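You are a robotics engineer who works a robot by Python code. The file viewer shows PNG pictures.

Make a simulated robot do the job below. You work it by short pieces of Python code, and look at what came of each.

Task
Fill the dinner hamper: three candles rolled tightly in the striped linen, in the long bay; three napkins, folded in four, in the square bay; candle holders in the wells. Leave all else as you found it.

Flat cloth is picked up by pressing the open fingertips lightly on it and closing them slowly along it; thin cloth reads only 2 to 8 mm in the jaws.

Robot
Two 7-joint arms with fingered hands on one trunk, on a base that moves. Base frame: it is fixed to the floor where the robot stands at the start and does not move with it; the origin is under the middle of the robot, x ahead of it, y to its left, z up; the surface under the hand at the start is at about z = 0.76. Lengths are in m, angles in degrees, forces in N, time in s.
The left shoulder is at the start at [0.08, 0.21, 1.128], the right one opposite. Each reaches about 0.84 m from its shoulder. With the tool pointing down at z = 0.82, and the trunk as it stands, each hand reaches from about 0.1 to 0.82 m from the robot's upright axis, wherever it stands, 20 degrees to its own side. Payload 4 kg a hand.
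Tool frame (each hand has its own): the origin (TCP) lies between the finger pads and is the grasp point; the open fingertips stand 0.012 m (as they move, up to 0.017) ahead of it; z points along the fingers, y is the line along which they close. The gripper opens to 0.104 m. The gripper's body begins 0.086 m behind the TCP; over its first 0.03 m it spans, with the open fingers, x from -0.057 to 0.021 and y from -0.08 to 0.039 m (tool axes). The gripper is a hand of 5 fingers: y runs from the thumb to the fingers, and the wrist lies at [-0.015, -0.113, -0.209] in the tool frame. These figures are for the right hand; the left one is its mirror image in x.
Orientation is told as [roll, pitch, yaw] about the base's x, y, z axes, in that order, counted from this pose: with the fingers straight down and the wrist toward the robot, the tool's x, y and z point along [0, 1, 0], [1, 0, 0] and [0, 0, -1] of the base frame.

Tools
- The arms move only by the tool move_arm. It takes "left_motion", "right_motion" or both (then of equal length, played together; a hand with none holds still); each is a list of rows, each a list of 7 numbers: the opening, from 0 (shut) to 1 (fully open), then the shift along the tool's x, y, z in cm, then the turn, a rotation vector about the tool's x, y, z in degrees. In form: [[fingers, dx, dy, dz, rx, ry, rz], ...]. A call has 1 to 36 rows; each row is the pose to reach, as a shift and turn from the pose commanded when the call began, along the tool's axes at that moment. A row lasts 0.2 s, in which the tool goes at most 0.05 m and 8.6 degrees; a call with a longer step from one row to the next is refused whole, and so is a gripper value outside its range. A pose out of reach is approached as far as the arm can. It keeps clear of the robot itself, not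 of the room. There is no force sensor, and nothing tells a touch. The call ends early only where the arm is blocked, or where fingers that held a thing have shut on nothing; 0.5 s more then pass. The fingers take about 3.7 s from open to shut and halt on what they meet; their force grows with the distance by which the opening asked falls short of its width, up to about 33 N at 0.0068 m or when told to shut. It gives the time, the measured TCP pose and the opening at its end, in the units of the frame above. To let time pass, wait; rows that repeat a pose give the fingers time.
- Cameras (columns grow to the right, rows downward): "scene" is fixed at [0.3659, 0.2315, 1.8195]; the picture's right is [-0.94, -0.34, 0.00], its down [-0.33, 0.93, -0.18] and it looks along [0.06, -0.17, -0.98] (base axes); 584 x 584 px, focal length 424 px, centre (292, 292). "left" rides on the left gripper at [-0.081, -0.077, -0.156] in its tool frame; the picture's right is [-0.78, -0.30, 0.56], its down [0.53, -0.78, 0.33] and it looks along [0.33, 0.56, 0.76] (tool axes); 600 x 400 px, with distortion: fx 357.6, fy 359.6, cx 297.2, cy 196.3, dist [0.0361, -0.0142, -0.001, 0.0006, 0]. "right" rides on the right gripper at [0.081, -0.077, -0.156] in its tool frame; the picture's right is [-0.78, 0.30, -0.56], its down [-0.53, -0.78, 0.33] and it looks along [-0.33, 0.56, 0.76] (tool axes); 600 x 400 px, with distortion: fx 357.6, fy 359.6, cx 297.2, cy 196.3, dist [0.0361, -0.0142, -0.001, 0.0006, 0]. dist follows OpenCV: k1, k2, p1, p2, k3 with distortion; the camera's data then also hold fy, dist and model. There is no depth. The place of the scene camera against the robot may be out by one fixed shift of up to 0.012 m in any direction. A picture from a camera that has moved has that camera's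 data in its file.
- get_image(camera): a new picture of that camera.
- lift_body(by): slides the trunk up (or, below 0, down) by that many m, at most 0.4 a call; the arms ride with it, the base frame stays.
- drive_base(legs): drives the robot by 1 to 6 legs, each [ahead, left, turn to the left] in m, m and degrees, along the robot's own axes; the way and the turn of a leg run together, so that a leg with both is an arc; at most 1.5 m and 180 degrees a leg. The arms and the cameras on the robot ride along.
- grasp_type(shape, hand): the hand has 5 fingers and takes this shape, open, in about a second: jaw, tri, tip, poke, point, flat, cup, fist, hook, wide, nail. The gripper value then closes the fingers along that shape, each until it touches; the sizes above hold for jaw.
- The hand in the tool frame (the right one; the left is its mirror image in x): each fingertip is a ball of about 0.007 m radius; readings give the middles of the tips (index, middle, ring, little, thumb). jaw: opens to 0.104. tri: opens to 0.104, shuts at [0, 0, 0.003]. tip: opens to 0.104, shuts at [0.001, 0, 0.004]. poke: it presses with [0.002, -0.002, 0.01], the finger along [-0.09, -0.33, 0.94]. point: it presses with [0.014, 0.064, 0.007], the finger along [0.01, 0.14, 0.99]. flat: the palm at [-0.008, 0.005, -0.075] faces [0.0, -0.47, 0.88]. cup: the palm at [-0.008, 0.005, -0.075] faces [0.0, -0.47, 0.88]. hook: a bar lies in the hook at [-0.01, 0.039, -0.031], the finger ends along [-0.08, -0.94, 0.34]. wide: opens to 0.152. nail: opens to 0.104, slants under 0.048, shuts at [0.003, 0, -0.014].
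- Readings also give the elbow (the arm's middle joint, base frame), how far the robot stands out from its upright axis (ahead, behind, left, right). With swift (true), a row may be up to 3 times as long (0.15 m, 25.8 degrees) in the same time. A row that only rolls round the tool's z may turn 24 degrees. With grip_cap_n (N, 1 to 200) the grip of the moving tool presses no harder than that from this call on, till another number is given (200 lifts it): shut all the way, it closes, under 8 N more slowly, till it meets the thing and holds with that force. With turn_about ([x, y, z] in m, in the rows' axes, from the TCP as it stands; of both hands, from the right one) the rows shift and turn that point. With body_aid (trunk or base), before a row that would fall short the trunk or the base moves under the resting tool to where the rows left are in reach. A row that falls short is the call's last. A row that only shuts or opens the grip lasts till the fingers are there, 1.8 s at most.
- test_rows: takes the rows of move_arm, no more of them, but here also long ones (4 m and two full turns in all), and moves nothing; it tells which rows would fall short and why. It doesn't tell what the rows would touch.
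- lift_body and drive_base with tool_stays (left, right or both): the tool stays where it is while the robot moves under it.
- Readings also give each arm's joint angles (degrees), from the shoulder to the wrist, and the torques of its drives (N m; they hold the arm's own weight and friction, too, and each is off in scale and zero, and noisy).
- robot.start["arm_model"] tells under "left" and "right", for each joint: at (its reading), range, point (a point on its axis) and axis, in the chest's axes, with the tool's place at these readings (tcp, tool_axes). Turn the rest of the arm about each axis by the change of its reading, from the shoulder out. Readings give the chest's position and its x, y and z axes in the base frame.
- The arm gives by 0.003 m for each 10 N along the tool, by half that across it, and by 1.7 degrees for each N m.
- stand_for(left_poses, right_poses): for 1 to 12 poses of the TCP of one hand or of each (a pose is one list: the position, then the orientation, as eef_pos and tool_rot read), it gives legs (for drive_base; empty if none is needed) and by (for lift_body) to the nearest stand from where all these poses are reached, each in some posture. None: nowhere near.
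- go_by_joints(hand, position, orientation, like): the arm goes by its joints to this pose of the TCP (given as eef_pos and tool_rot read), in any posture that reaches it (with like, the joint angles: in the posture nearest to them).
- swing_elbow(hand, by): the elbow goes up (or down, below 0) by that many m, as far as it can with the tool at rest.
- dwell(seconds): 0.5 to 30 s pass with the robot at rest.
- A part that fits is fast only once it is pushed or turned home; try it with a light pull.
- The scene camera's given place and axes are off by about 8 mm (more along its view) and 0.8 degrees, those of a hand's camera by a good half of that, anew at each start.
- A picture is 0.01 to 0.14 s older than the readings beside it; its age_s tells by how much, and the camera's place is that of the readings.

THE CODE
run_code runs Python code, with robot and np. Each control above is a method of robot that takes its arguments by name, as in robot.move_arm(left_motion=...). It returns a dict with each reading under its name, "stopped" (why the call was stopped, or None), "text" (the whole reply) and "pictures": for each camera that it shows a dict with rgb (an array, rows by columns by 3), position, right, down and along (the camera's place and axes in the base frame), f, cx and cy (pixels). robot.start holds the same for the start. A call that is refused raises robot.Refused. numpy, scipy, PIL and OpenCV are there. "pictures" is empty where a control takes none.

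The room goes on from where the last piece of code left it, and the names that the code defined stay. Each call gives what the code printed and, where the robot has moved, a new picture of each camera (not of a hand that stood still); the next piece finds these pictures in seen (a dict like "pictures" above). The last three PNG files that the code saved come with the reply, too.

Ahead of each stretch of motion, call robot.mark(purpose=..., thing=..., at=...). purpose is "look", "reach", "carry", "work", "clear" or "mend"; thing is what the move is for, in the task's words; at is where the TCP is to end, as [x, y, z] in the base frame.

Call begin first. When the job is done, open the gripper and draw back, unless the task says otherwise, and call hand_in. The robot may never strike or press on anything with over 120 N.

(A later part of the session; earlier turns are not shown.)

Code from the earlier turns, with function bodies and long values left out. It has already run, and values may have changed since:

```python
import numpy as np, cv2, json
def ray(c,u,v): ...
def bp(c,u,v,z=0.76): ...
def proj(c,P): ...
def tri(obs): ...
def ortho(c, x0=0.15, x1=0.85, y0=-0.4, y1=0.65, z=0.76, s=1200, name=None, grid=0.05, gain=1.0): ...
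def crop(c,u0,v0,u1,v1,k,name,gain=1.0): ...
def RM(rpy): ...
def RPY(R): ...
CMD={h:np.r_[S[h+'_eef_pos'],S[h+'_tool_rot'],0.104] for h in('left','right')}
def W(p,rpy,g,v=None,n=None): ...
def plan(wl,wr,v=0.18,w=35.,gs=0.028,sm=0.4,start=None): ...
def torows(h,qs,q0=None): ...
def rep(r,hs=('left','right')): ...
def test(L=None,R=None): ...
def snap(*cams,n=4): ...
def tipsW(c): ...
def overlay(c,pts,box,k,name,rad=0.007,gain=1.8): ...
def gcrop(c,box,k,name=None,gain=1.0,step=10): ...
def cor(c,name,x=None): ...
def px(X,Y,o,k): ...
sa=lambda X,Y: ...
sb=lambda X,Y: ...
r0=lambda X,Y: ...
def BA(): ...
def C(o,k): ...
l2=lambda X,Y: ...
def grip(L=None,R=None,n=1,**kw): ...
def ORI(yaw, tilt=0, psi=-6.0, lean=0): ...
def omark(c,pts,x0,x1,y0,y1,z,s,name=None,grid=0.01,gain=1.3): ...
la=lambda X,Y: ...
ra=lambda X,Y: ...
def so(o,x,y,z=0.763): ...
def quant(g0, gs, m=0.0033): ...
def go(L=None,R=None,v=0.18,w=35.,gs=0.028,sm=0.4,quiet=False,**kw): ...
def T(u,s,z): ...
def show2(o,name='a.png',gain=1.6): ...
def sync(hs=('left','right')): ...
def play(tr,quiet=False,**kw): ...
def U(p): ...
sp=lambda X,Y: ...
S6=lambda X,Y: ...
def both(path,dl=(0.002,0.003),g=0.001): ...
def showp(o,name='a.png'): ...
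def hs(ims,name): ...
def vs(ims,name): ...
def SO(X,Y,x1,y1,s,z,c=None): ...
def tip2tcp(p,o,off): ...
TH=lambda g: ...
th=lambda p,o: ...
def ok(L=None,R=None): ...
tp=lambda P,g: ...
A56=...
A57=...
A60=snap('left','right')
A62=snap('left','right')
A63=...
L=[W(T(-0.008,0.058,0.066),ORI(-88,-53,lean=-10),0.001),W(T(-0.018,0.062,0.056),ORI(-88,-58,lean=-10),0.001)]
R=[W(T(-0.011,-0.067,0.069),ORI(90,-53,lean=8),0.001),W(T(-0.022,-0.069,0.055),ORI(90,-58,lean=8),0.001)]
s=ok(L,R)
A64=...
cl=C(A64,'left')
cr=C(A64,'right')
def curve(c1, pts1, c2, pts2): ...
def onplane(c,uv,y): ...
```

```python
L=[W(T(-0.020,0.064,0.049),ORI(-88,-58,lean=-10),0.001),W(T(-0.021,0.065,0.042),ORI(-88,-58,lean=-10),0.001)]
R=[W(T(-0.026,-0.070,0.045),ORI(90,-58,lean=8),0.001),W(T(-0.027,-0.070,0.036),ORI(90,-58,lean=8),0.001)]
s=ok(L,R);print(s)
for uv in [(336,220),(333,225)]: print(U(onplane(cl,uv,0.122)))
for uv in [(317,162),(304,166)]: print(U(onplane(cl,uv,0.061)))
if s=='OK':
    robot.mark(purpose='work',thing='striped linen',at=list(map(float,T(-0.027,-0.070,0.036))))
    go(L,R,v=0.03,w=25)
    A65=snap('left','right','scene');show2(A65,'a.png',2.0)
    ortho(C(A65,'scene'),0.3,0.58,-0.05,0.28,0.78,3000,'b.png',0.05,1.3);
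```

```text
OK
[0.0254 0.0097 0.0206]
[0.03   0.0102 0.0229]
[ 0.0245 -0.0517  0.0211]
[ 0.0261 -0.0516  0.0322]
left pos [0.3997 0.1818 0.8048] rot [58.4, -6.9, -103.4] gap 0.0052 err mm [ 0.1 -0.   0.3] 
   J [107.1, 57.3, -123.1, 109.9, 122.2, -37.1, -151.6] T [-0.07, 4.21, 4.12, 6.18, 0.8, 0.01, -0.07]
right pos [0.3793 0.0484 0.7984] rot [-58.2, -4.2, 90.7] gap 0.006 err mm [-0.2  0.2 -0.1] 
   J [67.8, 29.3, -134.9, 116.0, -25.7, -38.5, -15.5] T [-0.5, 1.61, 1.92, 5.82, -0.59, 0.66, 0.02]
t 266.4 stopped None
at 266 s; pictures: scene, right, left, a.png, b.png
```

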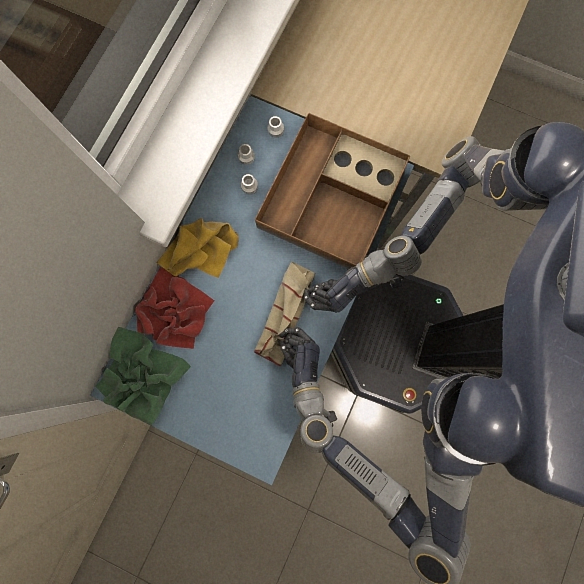

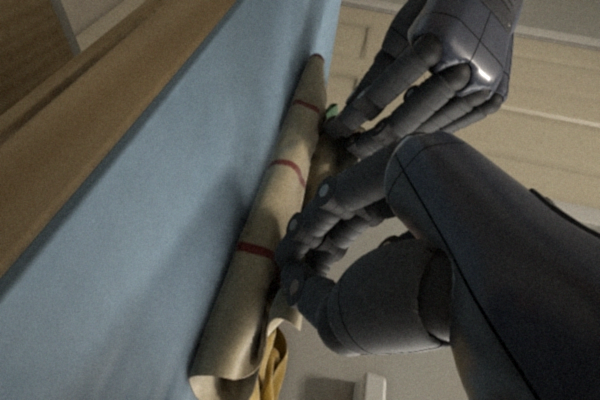

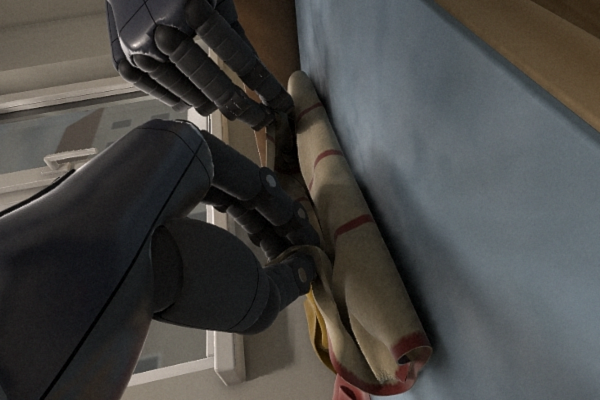

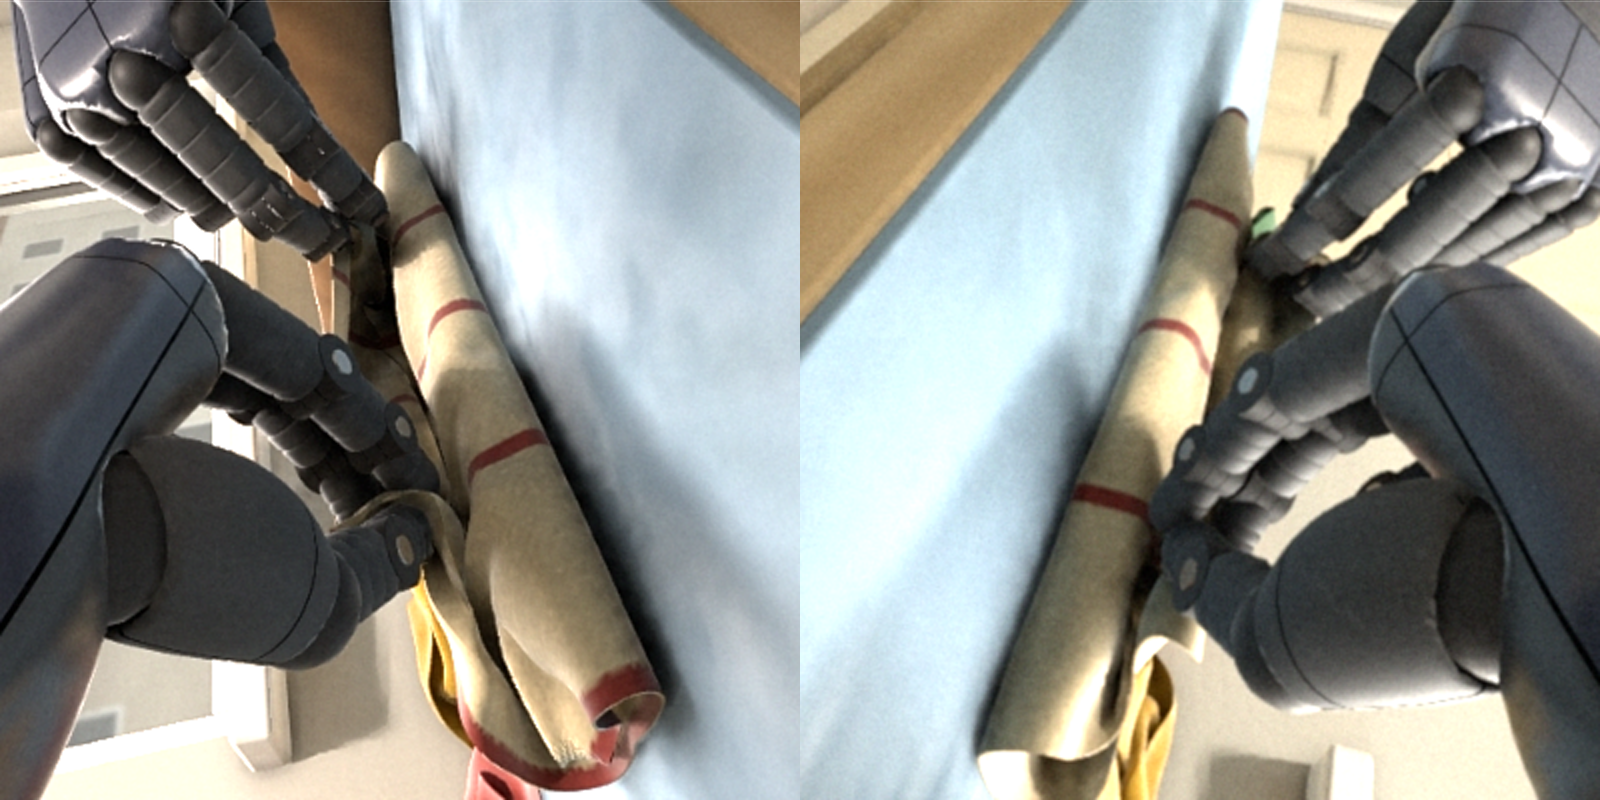

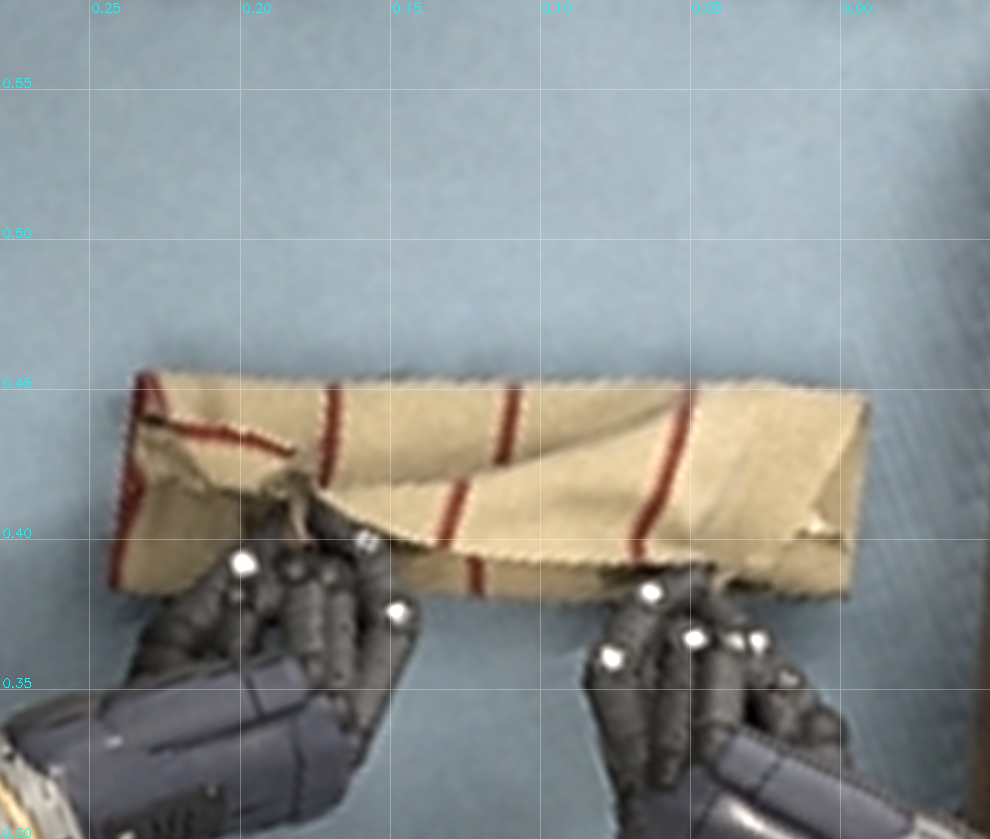

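```python
def redpts(c,box):
    im=c['rgb'].astype(float);x0,y0,x1,y1=box
    s=im[y0:y1,x0:x1];m=(s[...,0]>1.55*s[...,1])&(s[...,0]>40)
    v,u=np.nonzero(m);return np.c_[u+x0,v+y0]
cl=C(A63,'left');cr=C(A63,'right')
print('A63');curve(cl,[(407,141),(392,143),(380,155),(371,175),(368,195),(364,212),(353,221)],cr,[(196,133),(208,133),(222,145),(236,162),(240,176),(247,184),(256,187)])
cl=C(A56,'left');cr=C(A56,'right')
print('A56');curve(cl,[(413,101),(395,99),(375,103),(365,110),(356,132),(341,150)],cr,[(185,146),(205,143),(228,144),(240,156),(250,170),(262,178)])
hs([gcrop(A63['left'],(300,40,560,400),3,None,1.8,20),gcrop(A63['right'],(60,20,320,400),3,None,2.0,20)],'a.png')
hs([gcrop(o['right'],(0,80,240,320),2,None,1.6,500) for o in (A57,A60,A62)]+[gcrop(A56['right'],(40,130,280,370),2,None,1.6,500)],'b.png')
ims=[gcrop(o['scene'],(240,240,330,380),4,None,1.3,500) for o in (A56,A63,A65)];hs(ims,'c.png')
```

```text
A63
(407, 141) [196. 133.] [-0.0304  0.002   0.0036] 0.0002
(392, 143) [210. 135.] [-0.0292  0.0022  0.0126] 0.0002
(380, 155) [221. 144.] [-0.0213  0.0032  0.0176] 0.0001
(371, 175) [233. 158.] [-0.008   0.0062  0.0204] 0.0002
(368, 195) [238. 168.] [0.0052 0.0103 0.0196] 0.0001
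(364, 212) [244. 180.] [0.0187 0.0129 0.0195] 0.0001
(353, 221) [253. 186.] [0.0257 0.0142 0.0254] 0.0002
A56
(413, 101) [185. 146.] [-0.0165  0.0059  0.0187] 0.0002
(395, 99) [202. 143.] [-0.0058  0.0058  0.0291] 0.0001
(375, 103) [222. 144.] [0.0069 0.0068 0.0365] 0.0001
(365, 110) [233. 149.] [0.0146 0.0071 0.0362] 0.0001
(356, 132) [246. 164.] [0.0265 0.0093 0.0248] 0.0001
(341, 150) [262. 178.] [0.0416 0.01   0.0174] 0.0002
at 266 s; pictures: a.png, b.png, c.png
```

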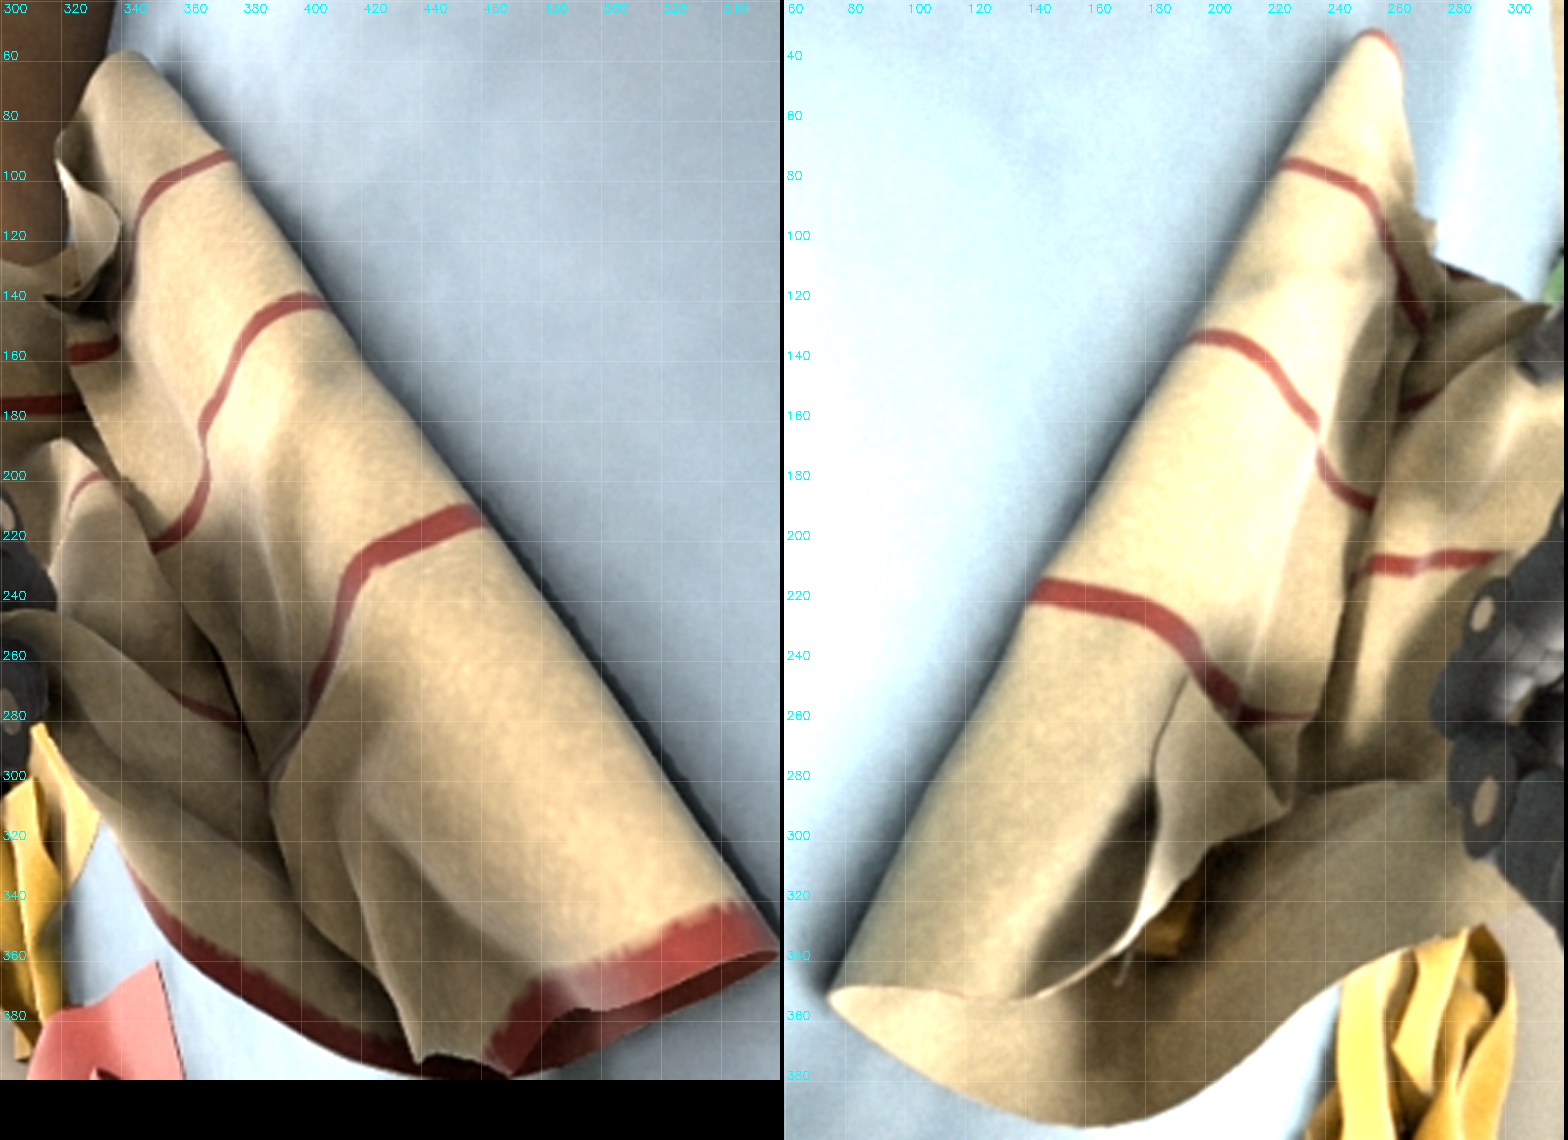

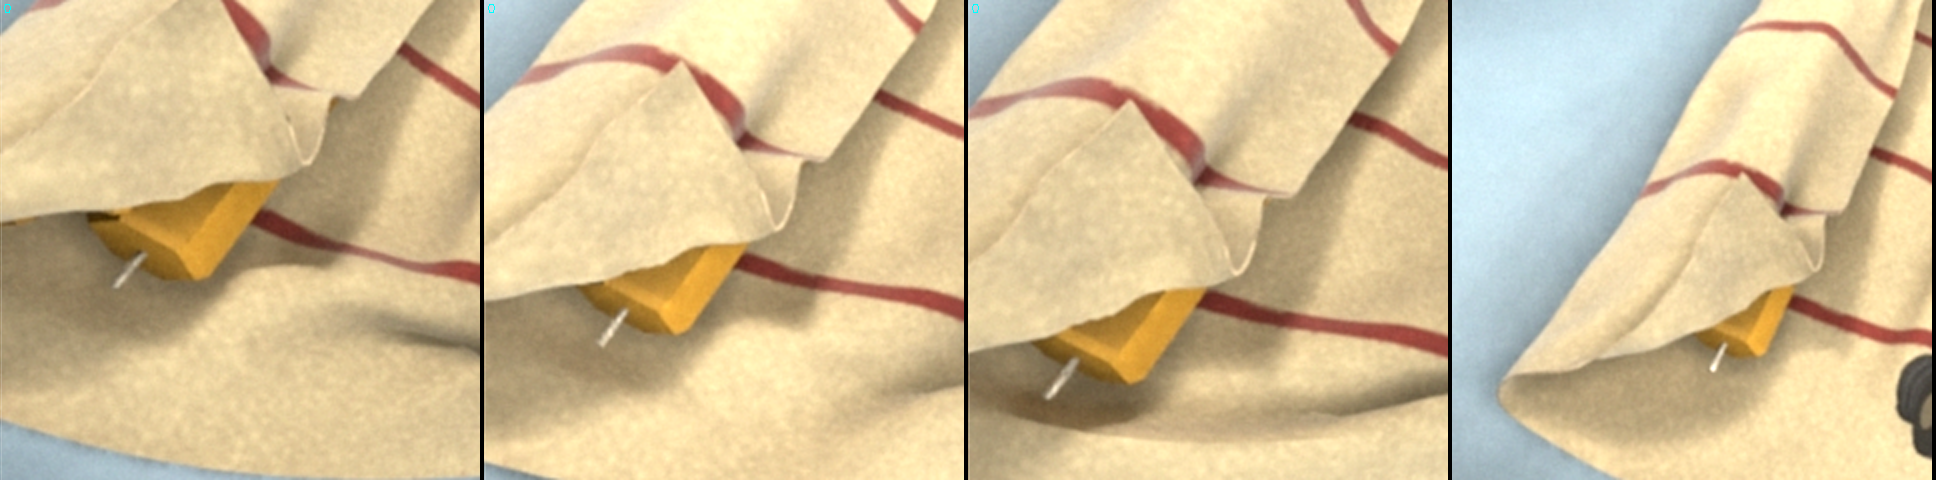

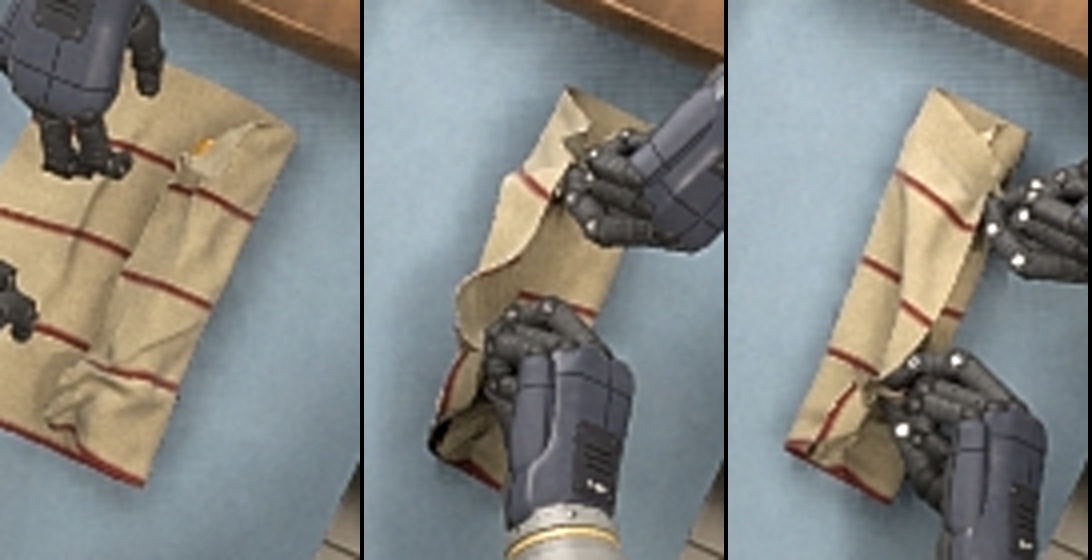

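```python
oL=ORI(-88,-58,lean=-10);oR=ORI(90,-58,lean=8)
robot.mark(purpose='work',thing='striped linen',at=list(map(float,T(-0.028,0.067,0.041))))
go([W(T(-0.028,0.067,0.041),oL,0.001)],None,v=0.03)
robot.mark(purpose='clear',thing='striped linen',at=list(map(float,T(-0.05,-0.075,0.085))))
L=[W(T(-0.029,0.070,0.041),oL,0.020,n=3),W(T(-0.050,0.072,0.046),ORI(-88,-52,lean=-10),0.024),W(T(-0.050,0.078,0.085),ORI(-90,-28,lean=-6),0.03)]
R=[W(T(-0.028,-0.073,0.036),oR,0.020,n=3),W(T(-0.048,-0.075,0.042),ORI(90,-52,lean=8),0.024),W(T(-0.046,-0.078,0.085),ORI(90,-28,lean=5),0.03)]
s=ok(L,R);print(s)
if s=='OK':
    go(L,R,v=0.07,w=35,sm=0.2)
    A66=snap('left','right','scene')
    hs([gcrop(A66['left'],(150,60,480,400),2.4,None,1.6,20) if False else gcrop(A66['left'],(100,0,500,400),2,None,1.6,20),gcrop(A66['right'],(100,0,500,400),2,None,1.6,20)],'a.png')
    ortho(C(A66,'scene'),0.3,0.58,-0.05,0.28,0.78,3000,'b.png',0.05,1.3);
```

```text
left pos [0.3936 0.1841 0.8042] rot [58.4, -6.9, -103.4] gap 0.0052 err mm [ 0.7 -0.5  0.7] 
   J [106.7, 60.2, -124.9, 110.6, 127.0, -35.2, -155.3] T [0.0, 5.01, 3.54, 6.93, 0.74, -0.08, 0.01]
t 267.3 stopped None
OK
left pos [0.3722 0.1976 0.8481] rot [28.2, -5.3, -99.1] gap 0.0312 err mm [ 0.1 -0.2  0.6] 
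   J [83.8, 94.6, -117.3, 117.3, 136.6, -32.0, -113.4] T [-0.16, 6.78, 4.76, 3.36, 0.45, 0.21, -0.09]
right pos [0.359  0.0425 0.8474] rot [-28.2, -4.5, 86.7] gap 0.0307 err mm [-0.8  0.3 -0.1] 
   J [39.0, 27.0, -86.8, 124.4, 25.0, -72.9, -30.5] T [-0.29, 3.36, 2.33, 4.28, -0.3, 0.94, 0.04]
t 269.9 stopped None
at 270 s; pictures: scene, right, left, a.png, b.png
```

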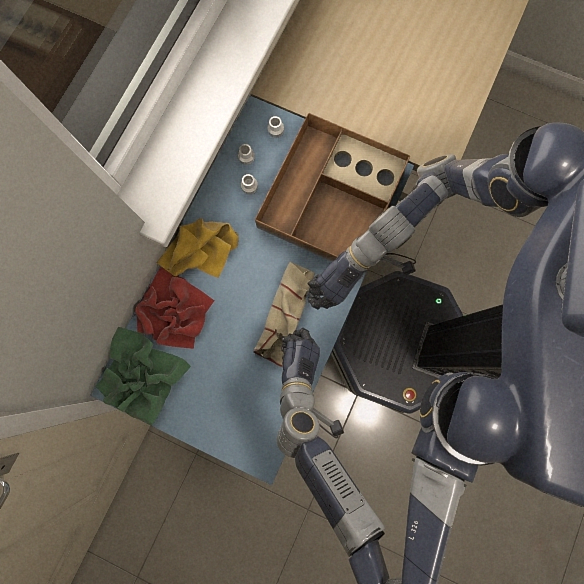

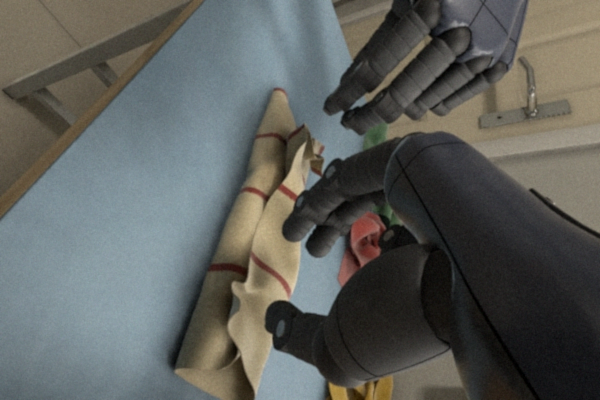

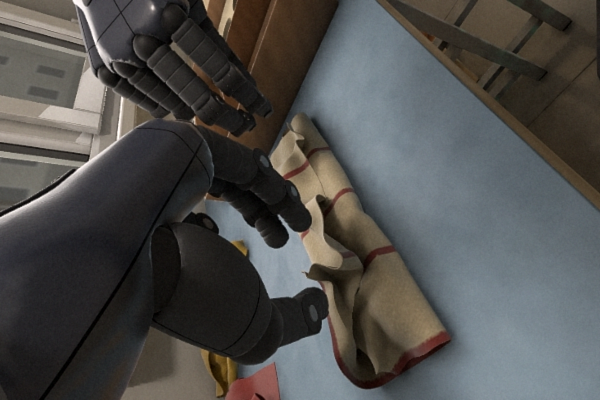

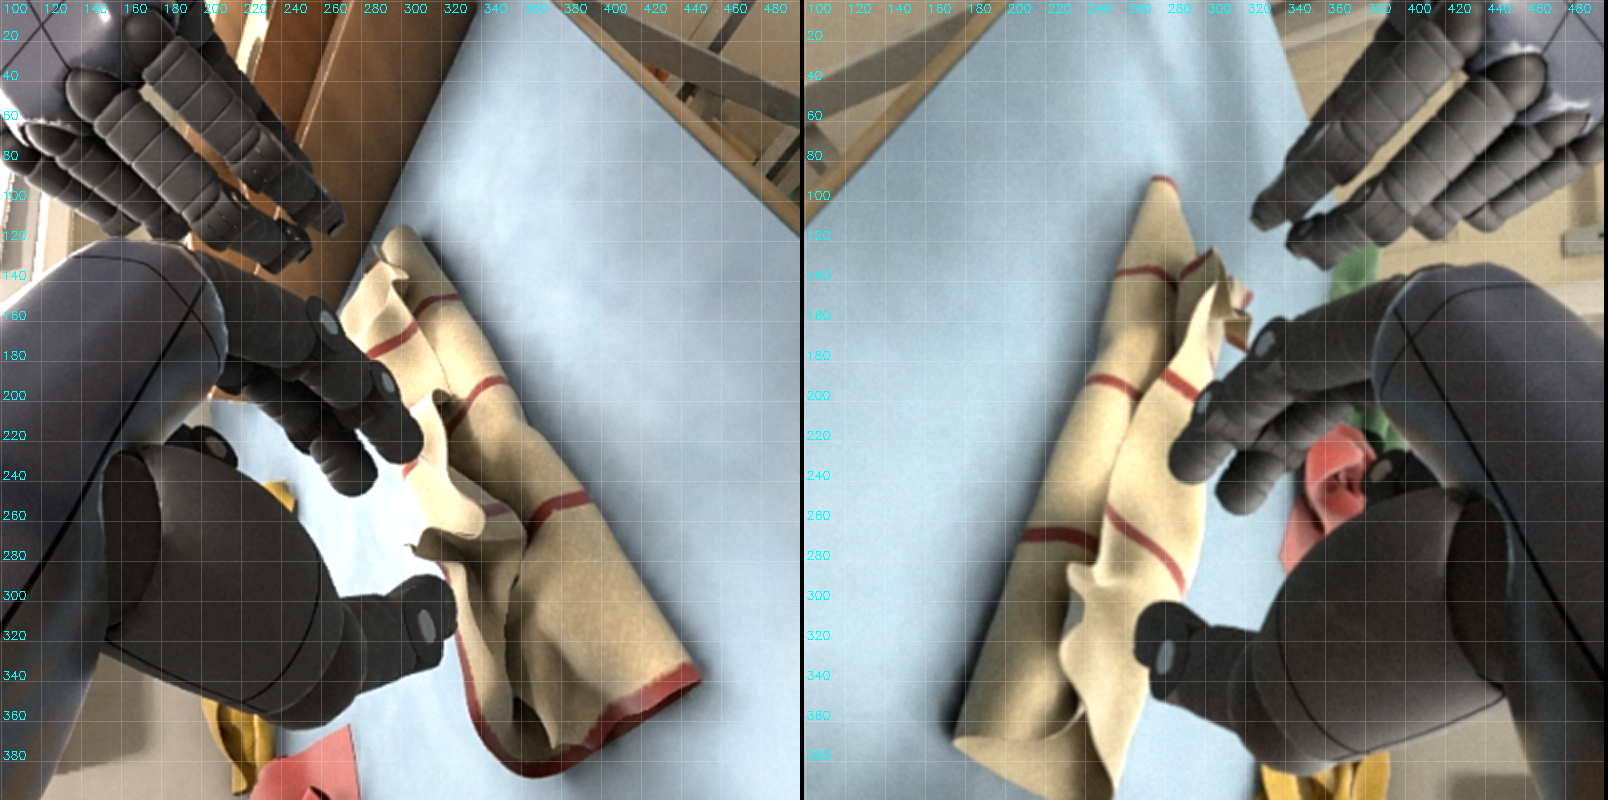

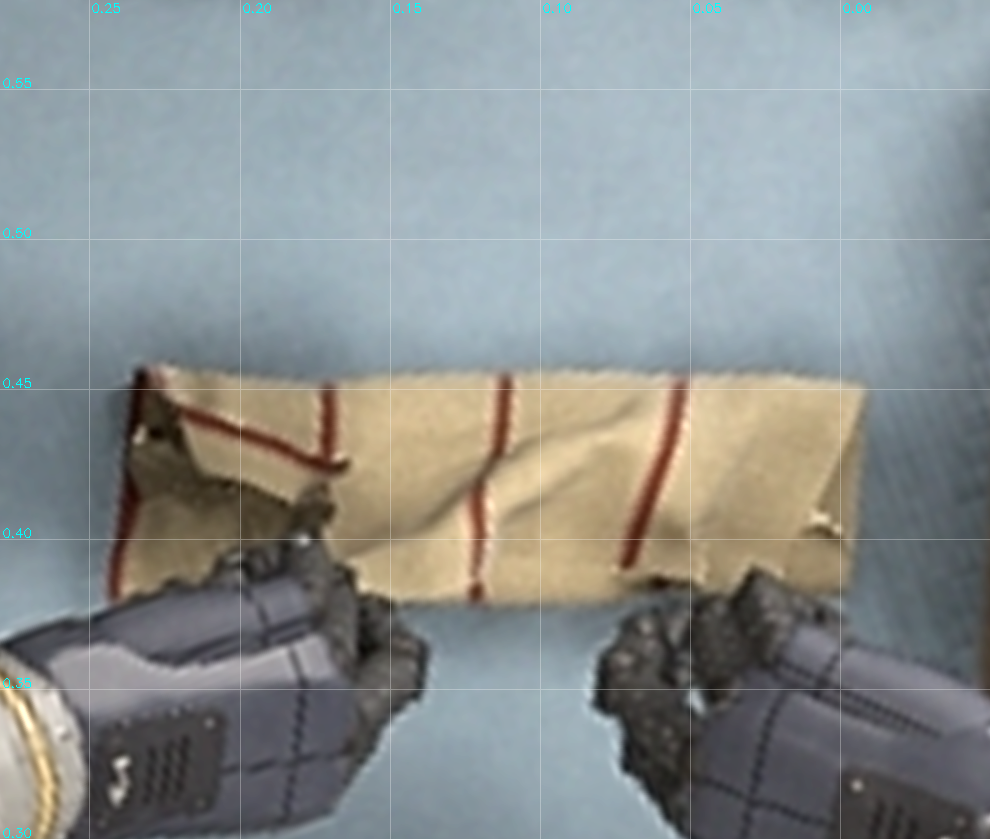

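```python
cl=C(A66,'left');cr=C(A66,'right');cs=C(A66,'scene')
hs([gcrop(A66['left'],(280,180,400,400),4,None,1.5,10),gcrop(A66['right'],(260,100,350,210),8,None,1.6,10)],'a.png')
for nm,a,b in [('tip',(302,272),(322,146))]:
    P,e=tri([(cl,*a),(cr,*b)]);print(nm,P,U(P),e,proj(cs,P))
sp=proj(cs,[0.4245,0.1645,0.78]);print(sp)
P,e=tri([(cl,302,272),(cs,*sp)]);print(P,e,proj(cr,P))
print('edge');curve(cl,[(322,283),(330,320),(337,355),(350,380)],cr,[(322,146),(318,152),(320,175),(300,125)])
```

```text
tip [0.4049 0.179  0.8199] [-0.0154  0.0627  0.0574] [0.0030393543016012693, 0.0030393543016010716] [280.6647 336.5647]
[275.5054 329.2784]
[0.4227 0.1664 0.811 ] [0.00015477154669266412, 0.00015477154669251575] [321.5428 173.0535]
edge
(322, 283) [313. 158.] [-0.0039  0.0651  0.0404] 0.0001
(330, 320) [318. 152.] [0.0068 0.0864 0.0357] 0.0001
(337, 355) [319. 159.] [0.028  0.1019 0.024 ] 0.0001
(350, 380) [314. 161.] [0.0404 0.1153 0.0107] 0.0001
at 270 s; pictures: a.png
```

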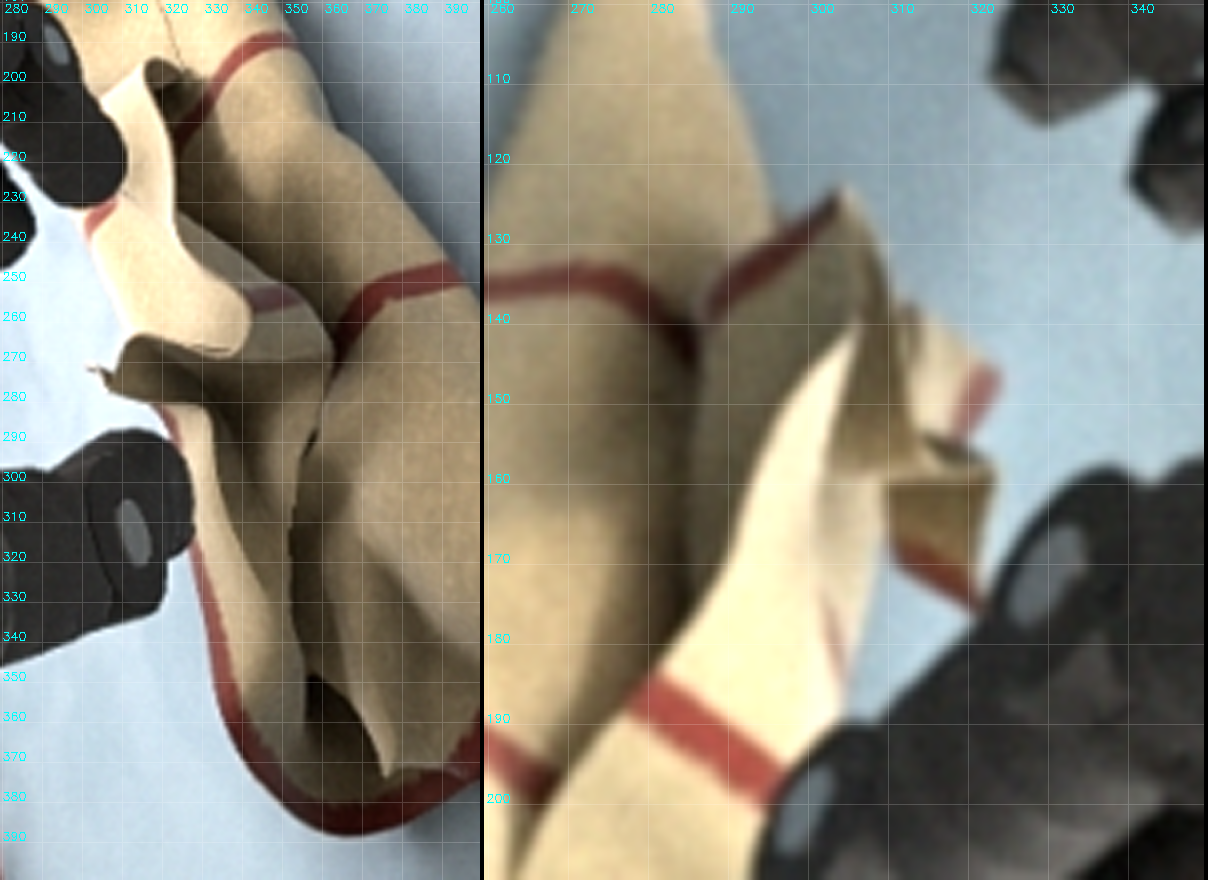

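```python
g=0.03;o1=ORI(-90,-12,lean=-24)
th=lambda p,o=None: tip2tcp(p,o1 if o is None else o,np.array([0,-(g/2+0.007),0.003]))
robot.mark(purpose='mend',thing='striped linen',at=list(map(float,th([0.386,0.218,0.789]))))
L=[W(th([0.416,0.178,0.832]),o1,g),W(th([0.417,0.177,0.812]),o1,g,v=0.05),W(th([0.414,0.180,0.7955]),o1,g,v=0.035)]
print(ok(L))
go(L,None,v=0.1)
A67=snap('left','right');show2(A67,'a.png');print(tipsW(A67['left']))
```

```text
OK
left pos [0.4099 0.1613 0.8069] rot [13.1, -23.5, -101.0] gap 0.0312 err mm [ 0.3 -0.2 -0. ] 
   J [70.4, 72.0, -108.6, 89.1, 138.5, -59.5, -108.9] T [-0.81, 7.34, 5.44, 3.97, 0.98, 0.0, -0.08]
t 272.4 stopped None
[[0.3989 0.1407 0.8099]
 [0.4155 0.1389 0.8141]
 [0.4272 0.1879 0.8582]
 [0.4373 0.1914 0.8669]
 [0.4143 0.1811 0.795 ]]
at 272 s; pictures: scene, left, a.png
```

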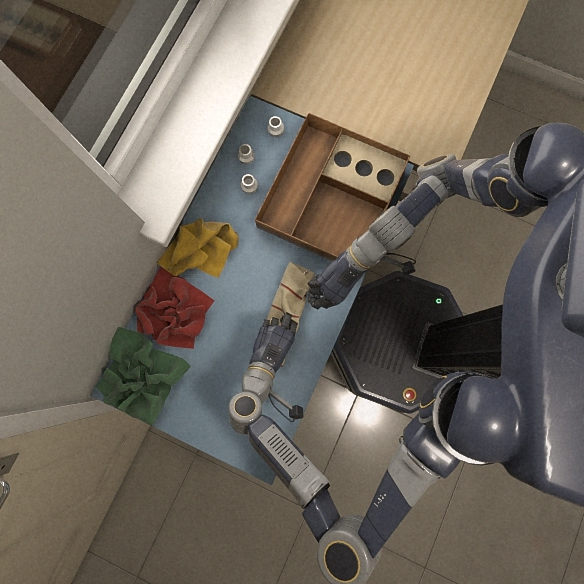

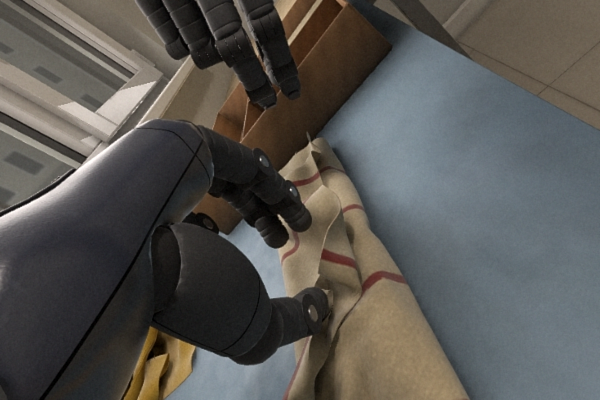

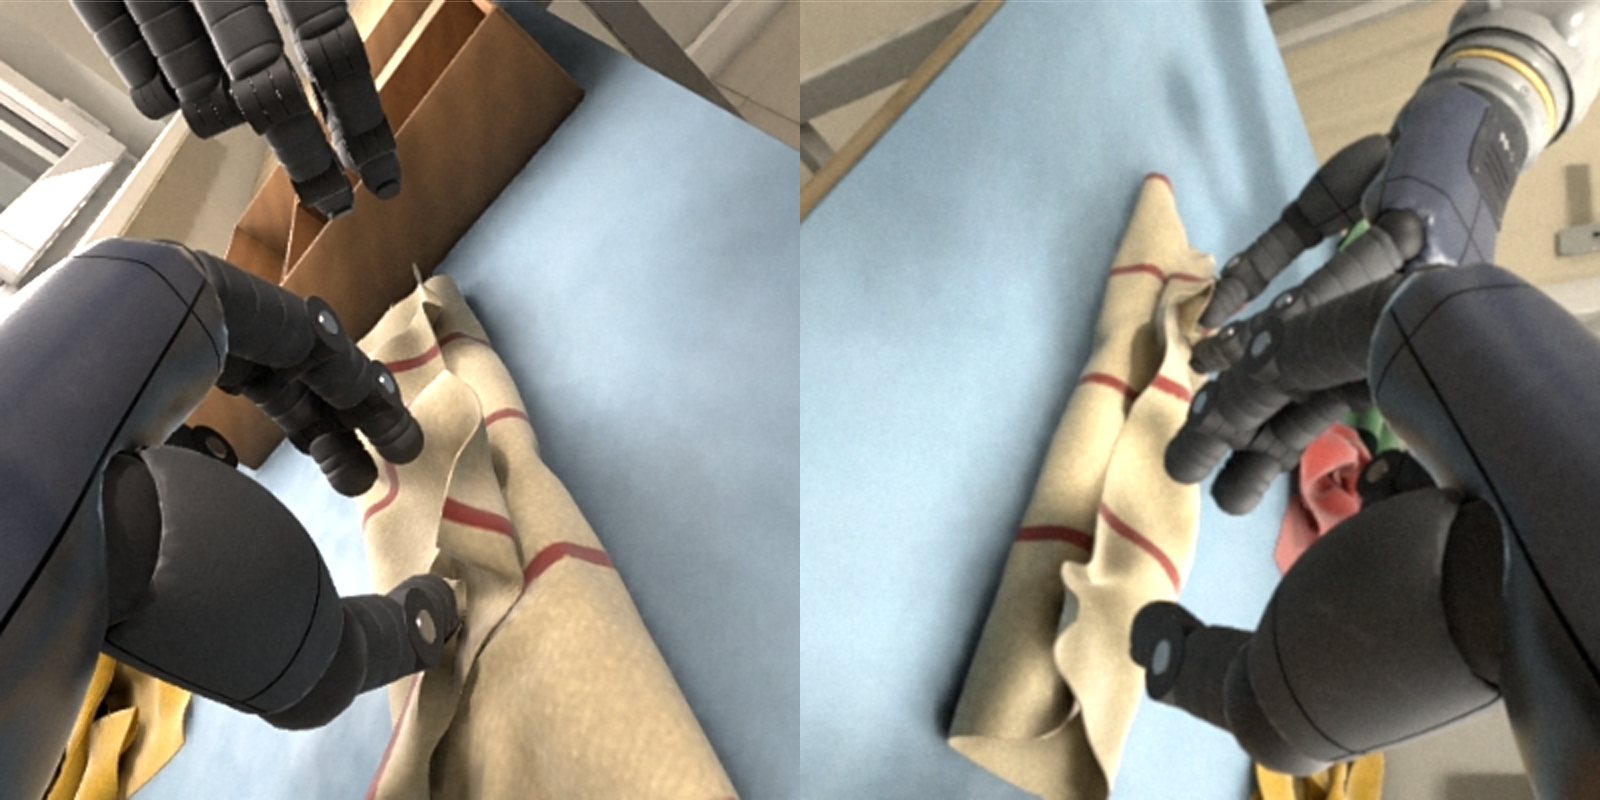

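```python
robot.mark(purpose='work',thing='striped linen',at=list(map(float,th([0.380,0.222,0.786]))))
go([W(th([0.413,0.182,0.7915]),o1,g),W(th([0.402,0.194,0.7895]),o1,g),W(th([0.391,0.206,0.7885]),o1,g)],None,v=0.03,sm=0.2)
A68=snap('left','right');show2(A68,'a.png');print(tipsW(A68['left']))
```

```text
left pos [0.3872 0.1869 0.8003] rot [13.2, -23.5, -101.1] gap 0.0307 err mm [ 0.6 -0.6  0.4] 
   J [76.4, 72.1, -110.8, 90.5, 138.4, -62.3, -112.4] T [-0.23, 8.4, 4.86, 3.53, 0.68, -0.17, -0.01]
t 274.4 stopped None
[[0.3761 0.1663 0.8033]
 [0.3927 0.1645 0.8075]
 [0.4044 0.2135 0.8516]
 [0.4145 0.217  0.8603]
 [0.3912 0.2059 0.7885]]
at 275 s; pictures: scene, left, a.png
```

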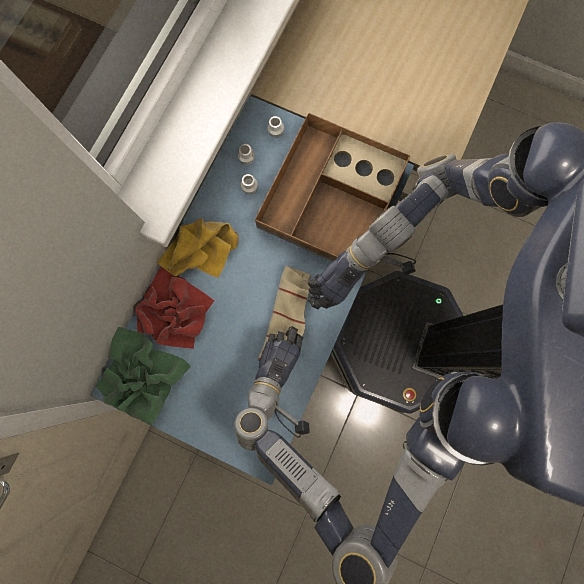

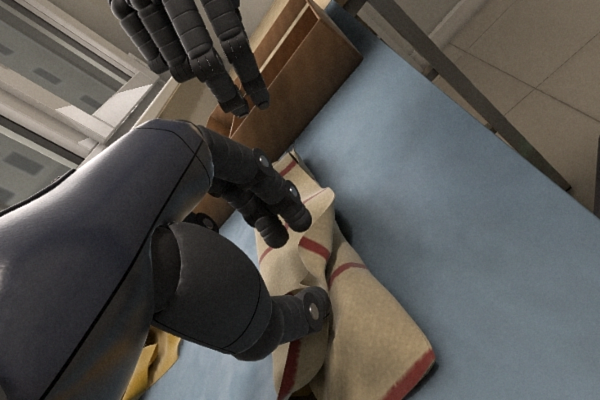

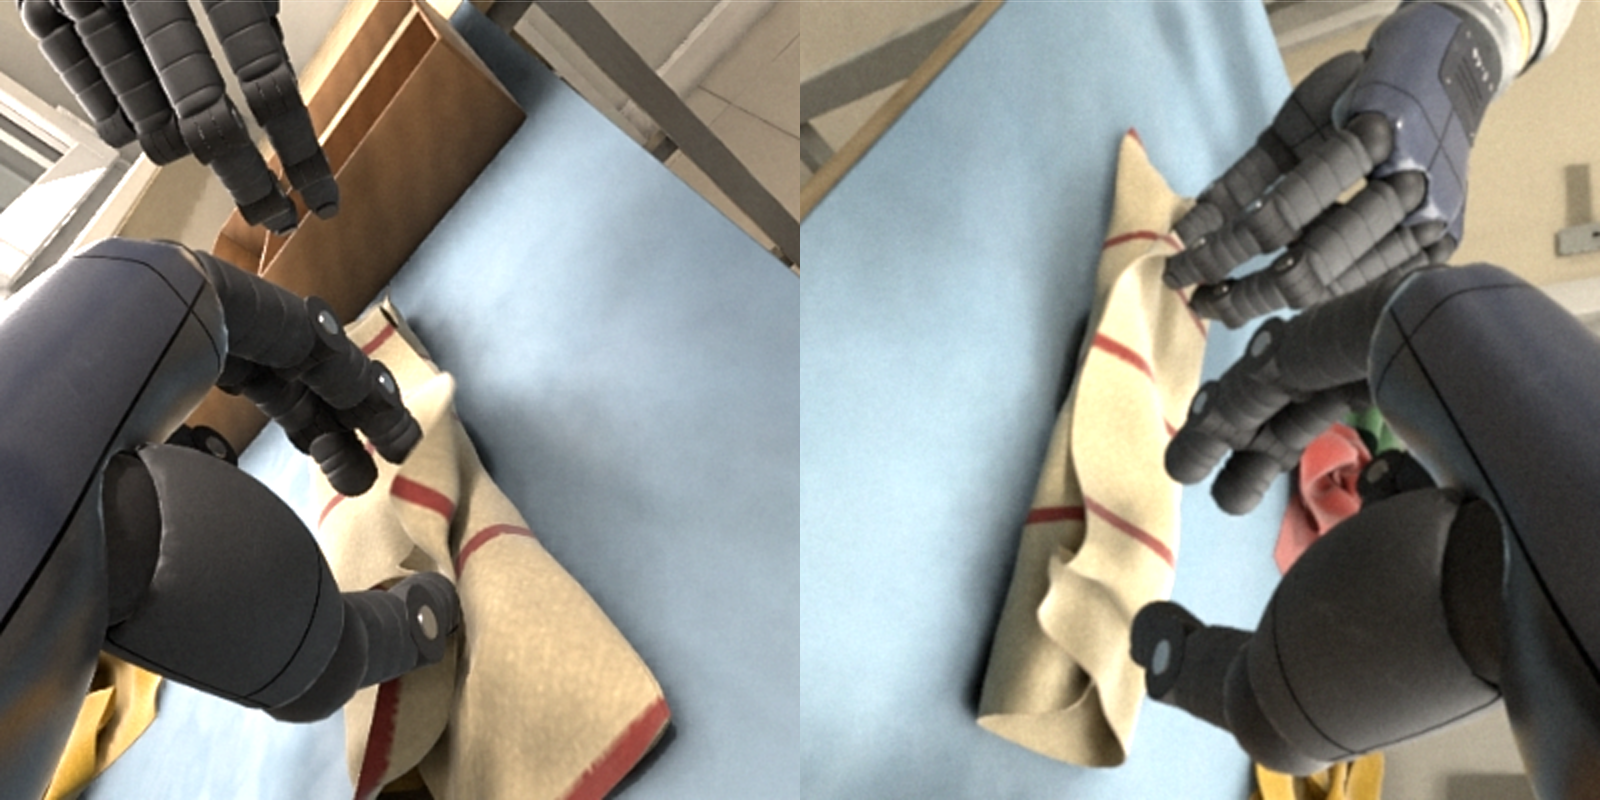

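```python
robot.mark(purpose='mend',thing='striped linen',at=[0.375,0.215,0.85])
go([W(CMD['left'][:3]+[0,0.003,0.02],o1,g),W([0.378,0.215,0.85],ORI(-90,-8,lean=-12),g)],None,v=0.08)
A69=snap('left','right','scene')
hs([gcrop(A69['left'],(200,100,500,400),3,None,1.6,20),gcrop(A69['right'],(180,40,380,400),3,None,1.6,20)],'a.png')
ortho(C(A69,'scene'),0.3,0.55,-0.05,0.30,0.78,3000,'b.png',0.05,1.3);
```

```text
left pos [0.3782 0.215  0.8501] rot [8.1, -11.8, -97.8] gap 0.0315 err mm [0.2 0.  0.1] 
   J [76.6, 88.1, -108.6, 100.2, 137.4, -59.2, -98.3] T [-0.64, 8.75, 5.3, 2.82, 0.79, 0.15, -0.03]
t 276.4 stopped None
at 276 s; pictures: scene, left, a.png, b.png
```

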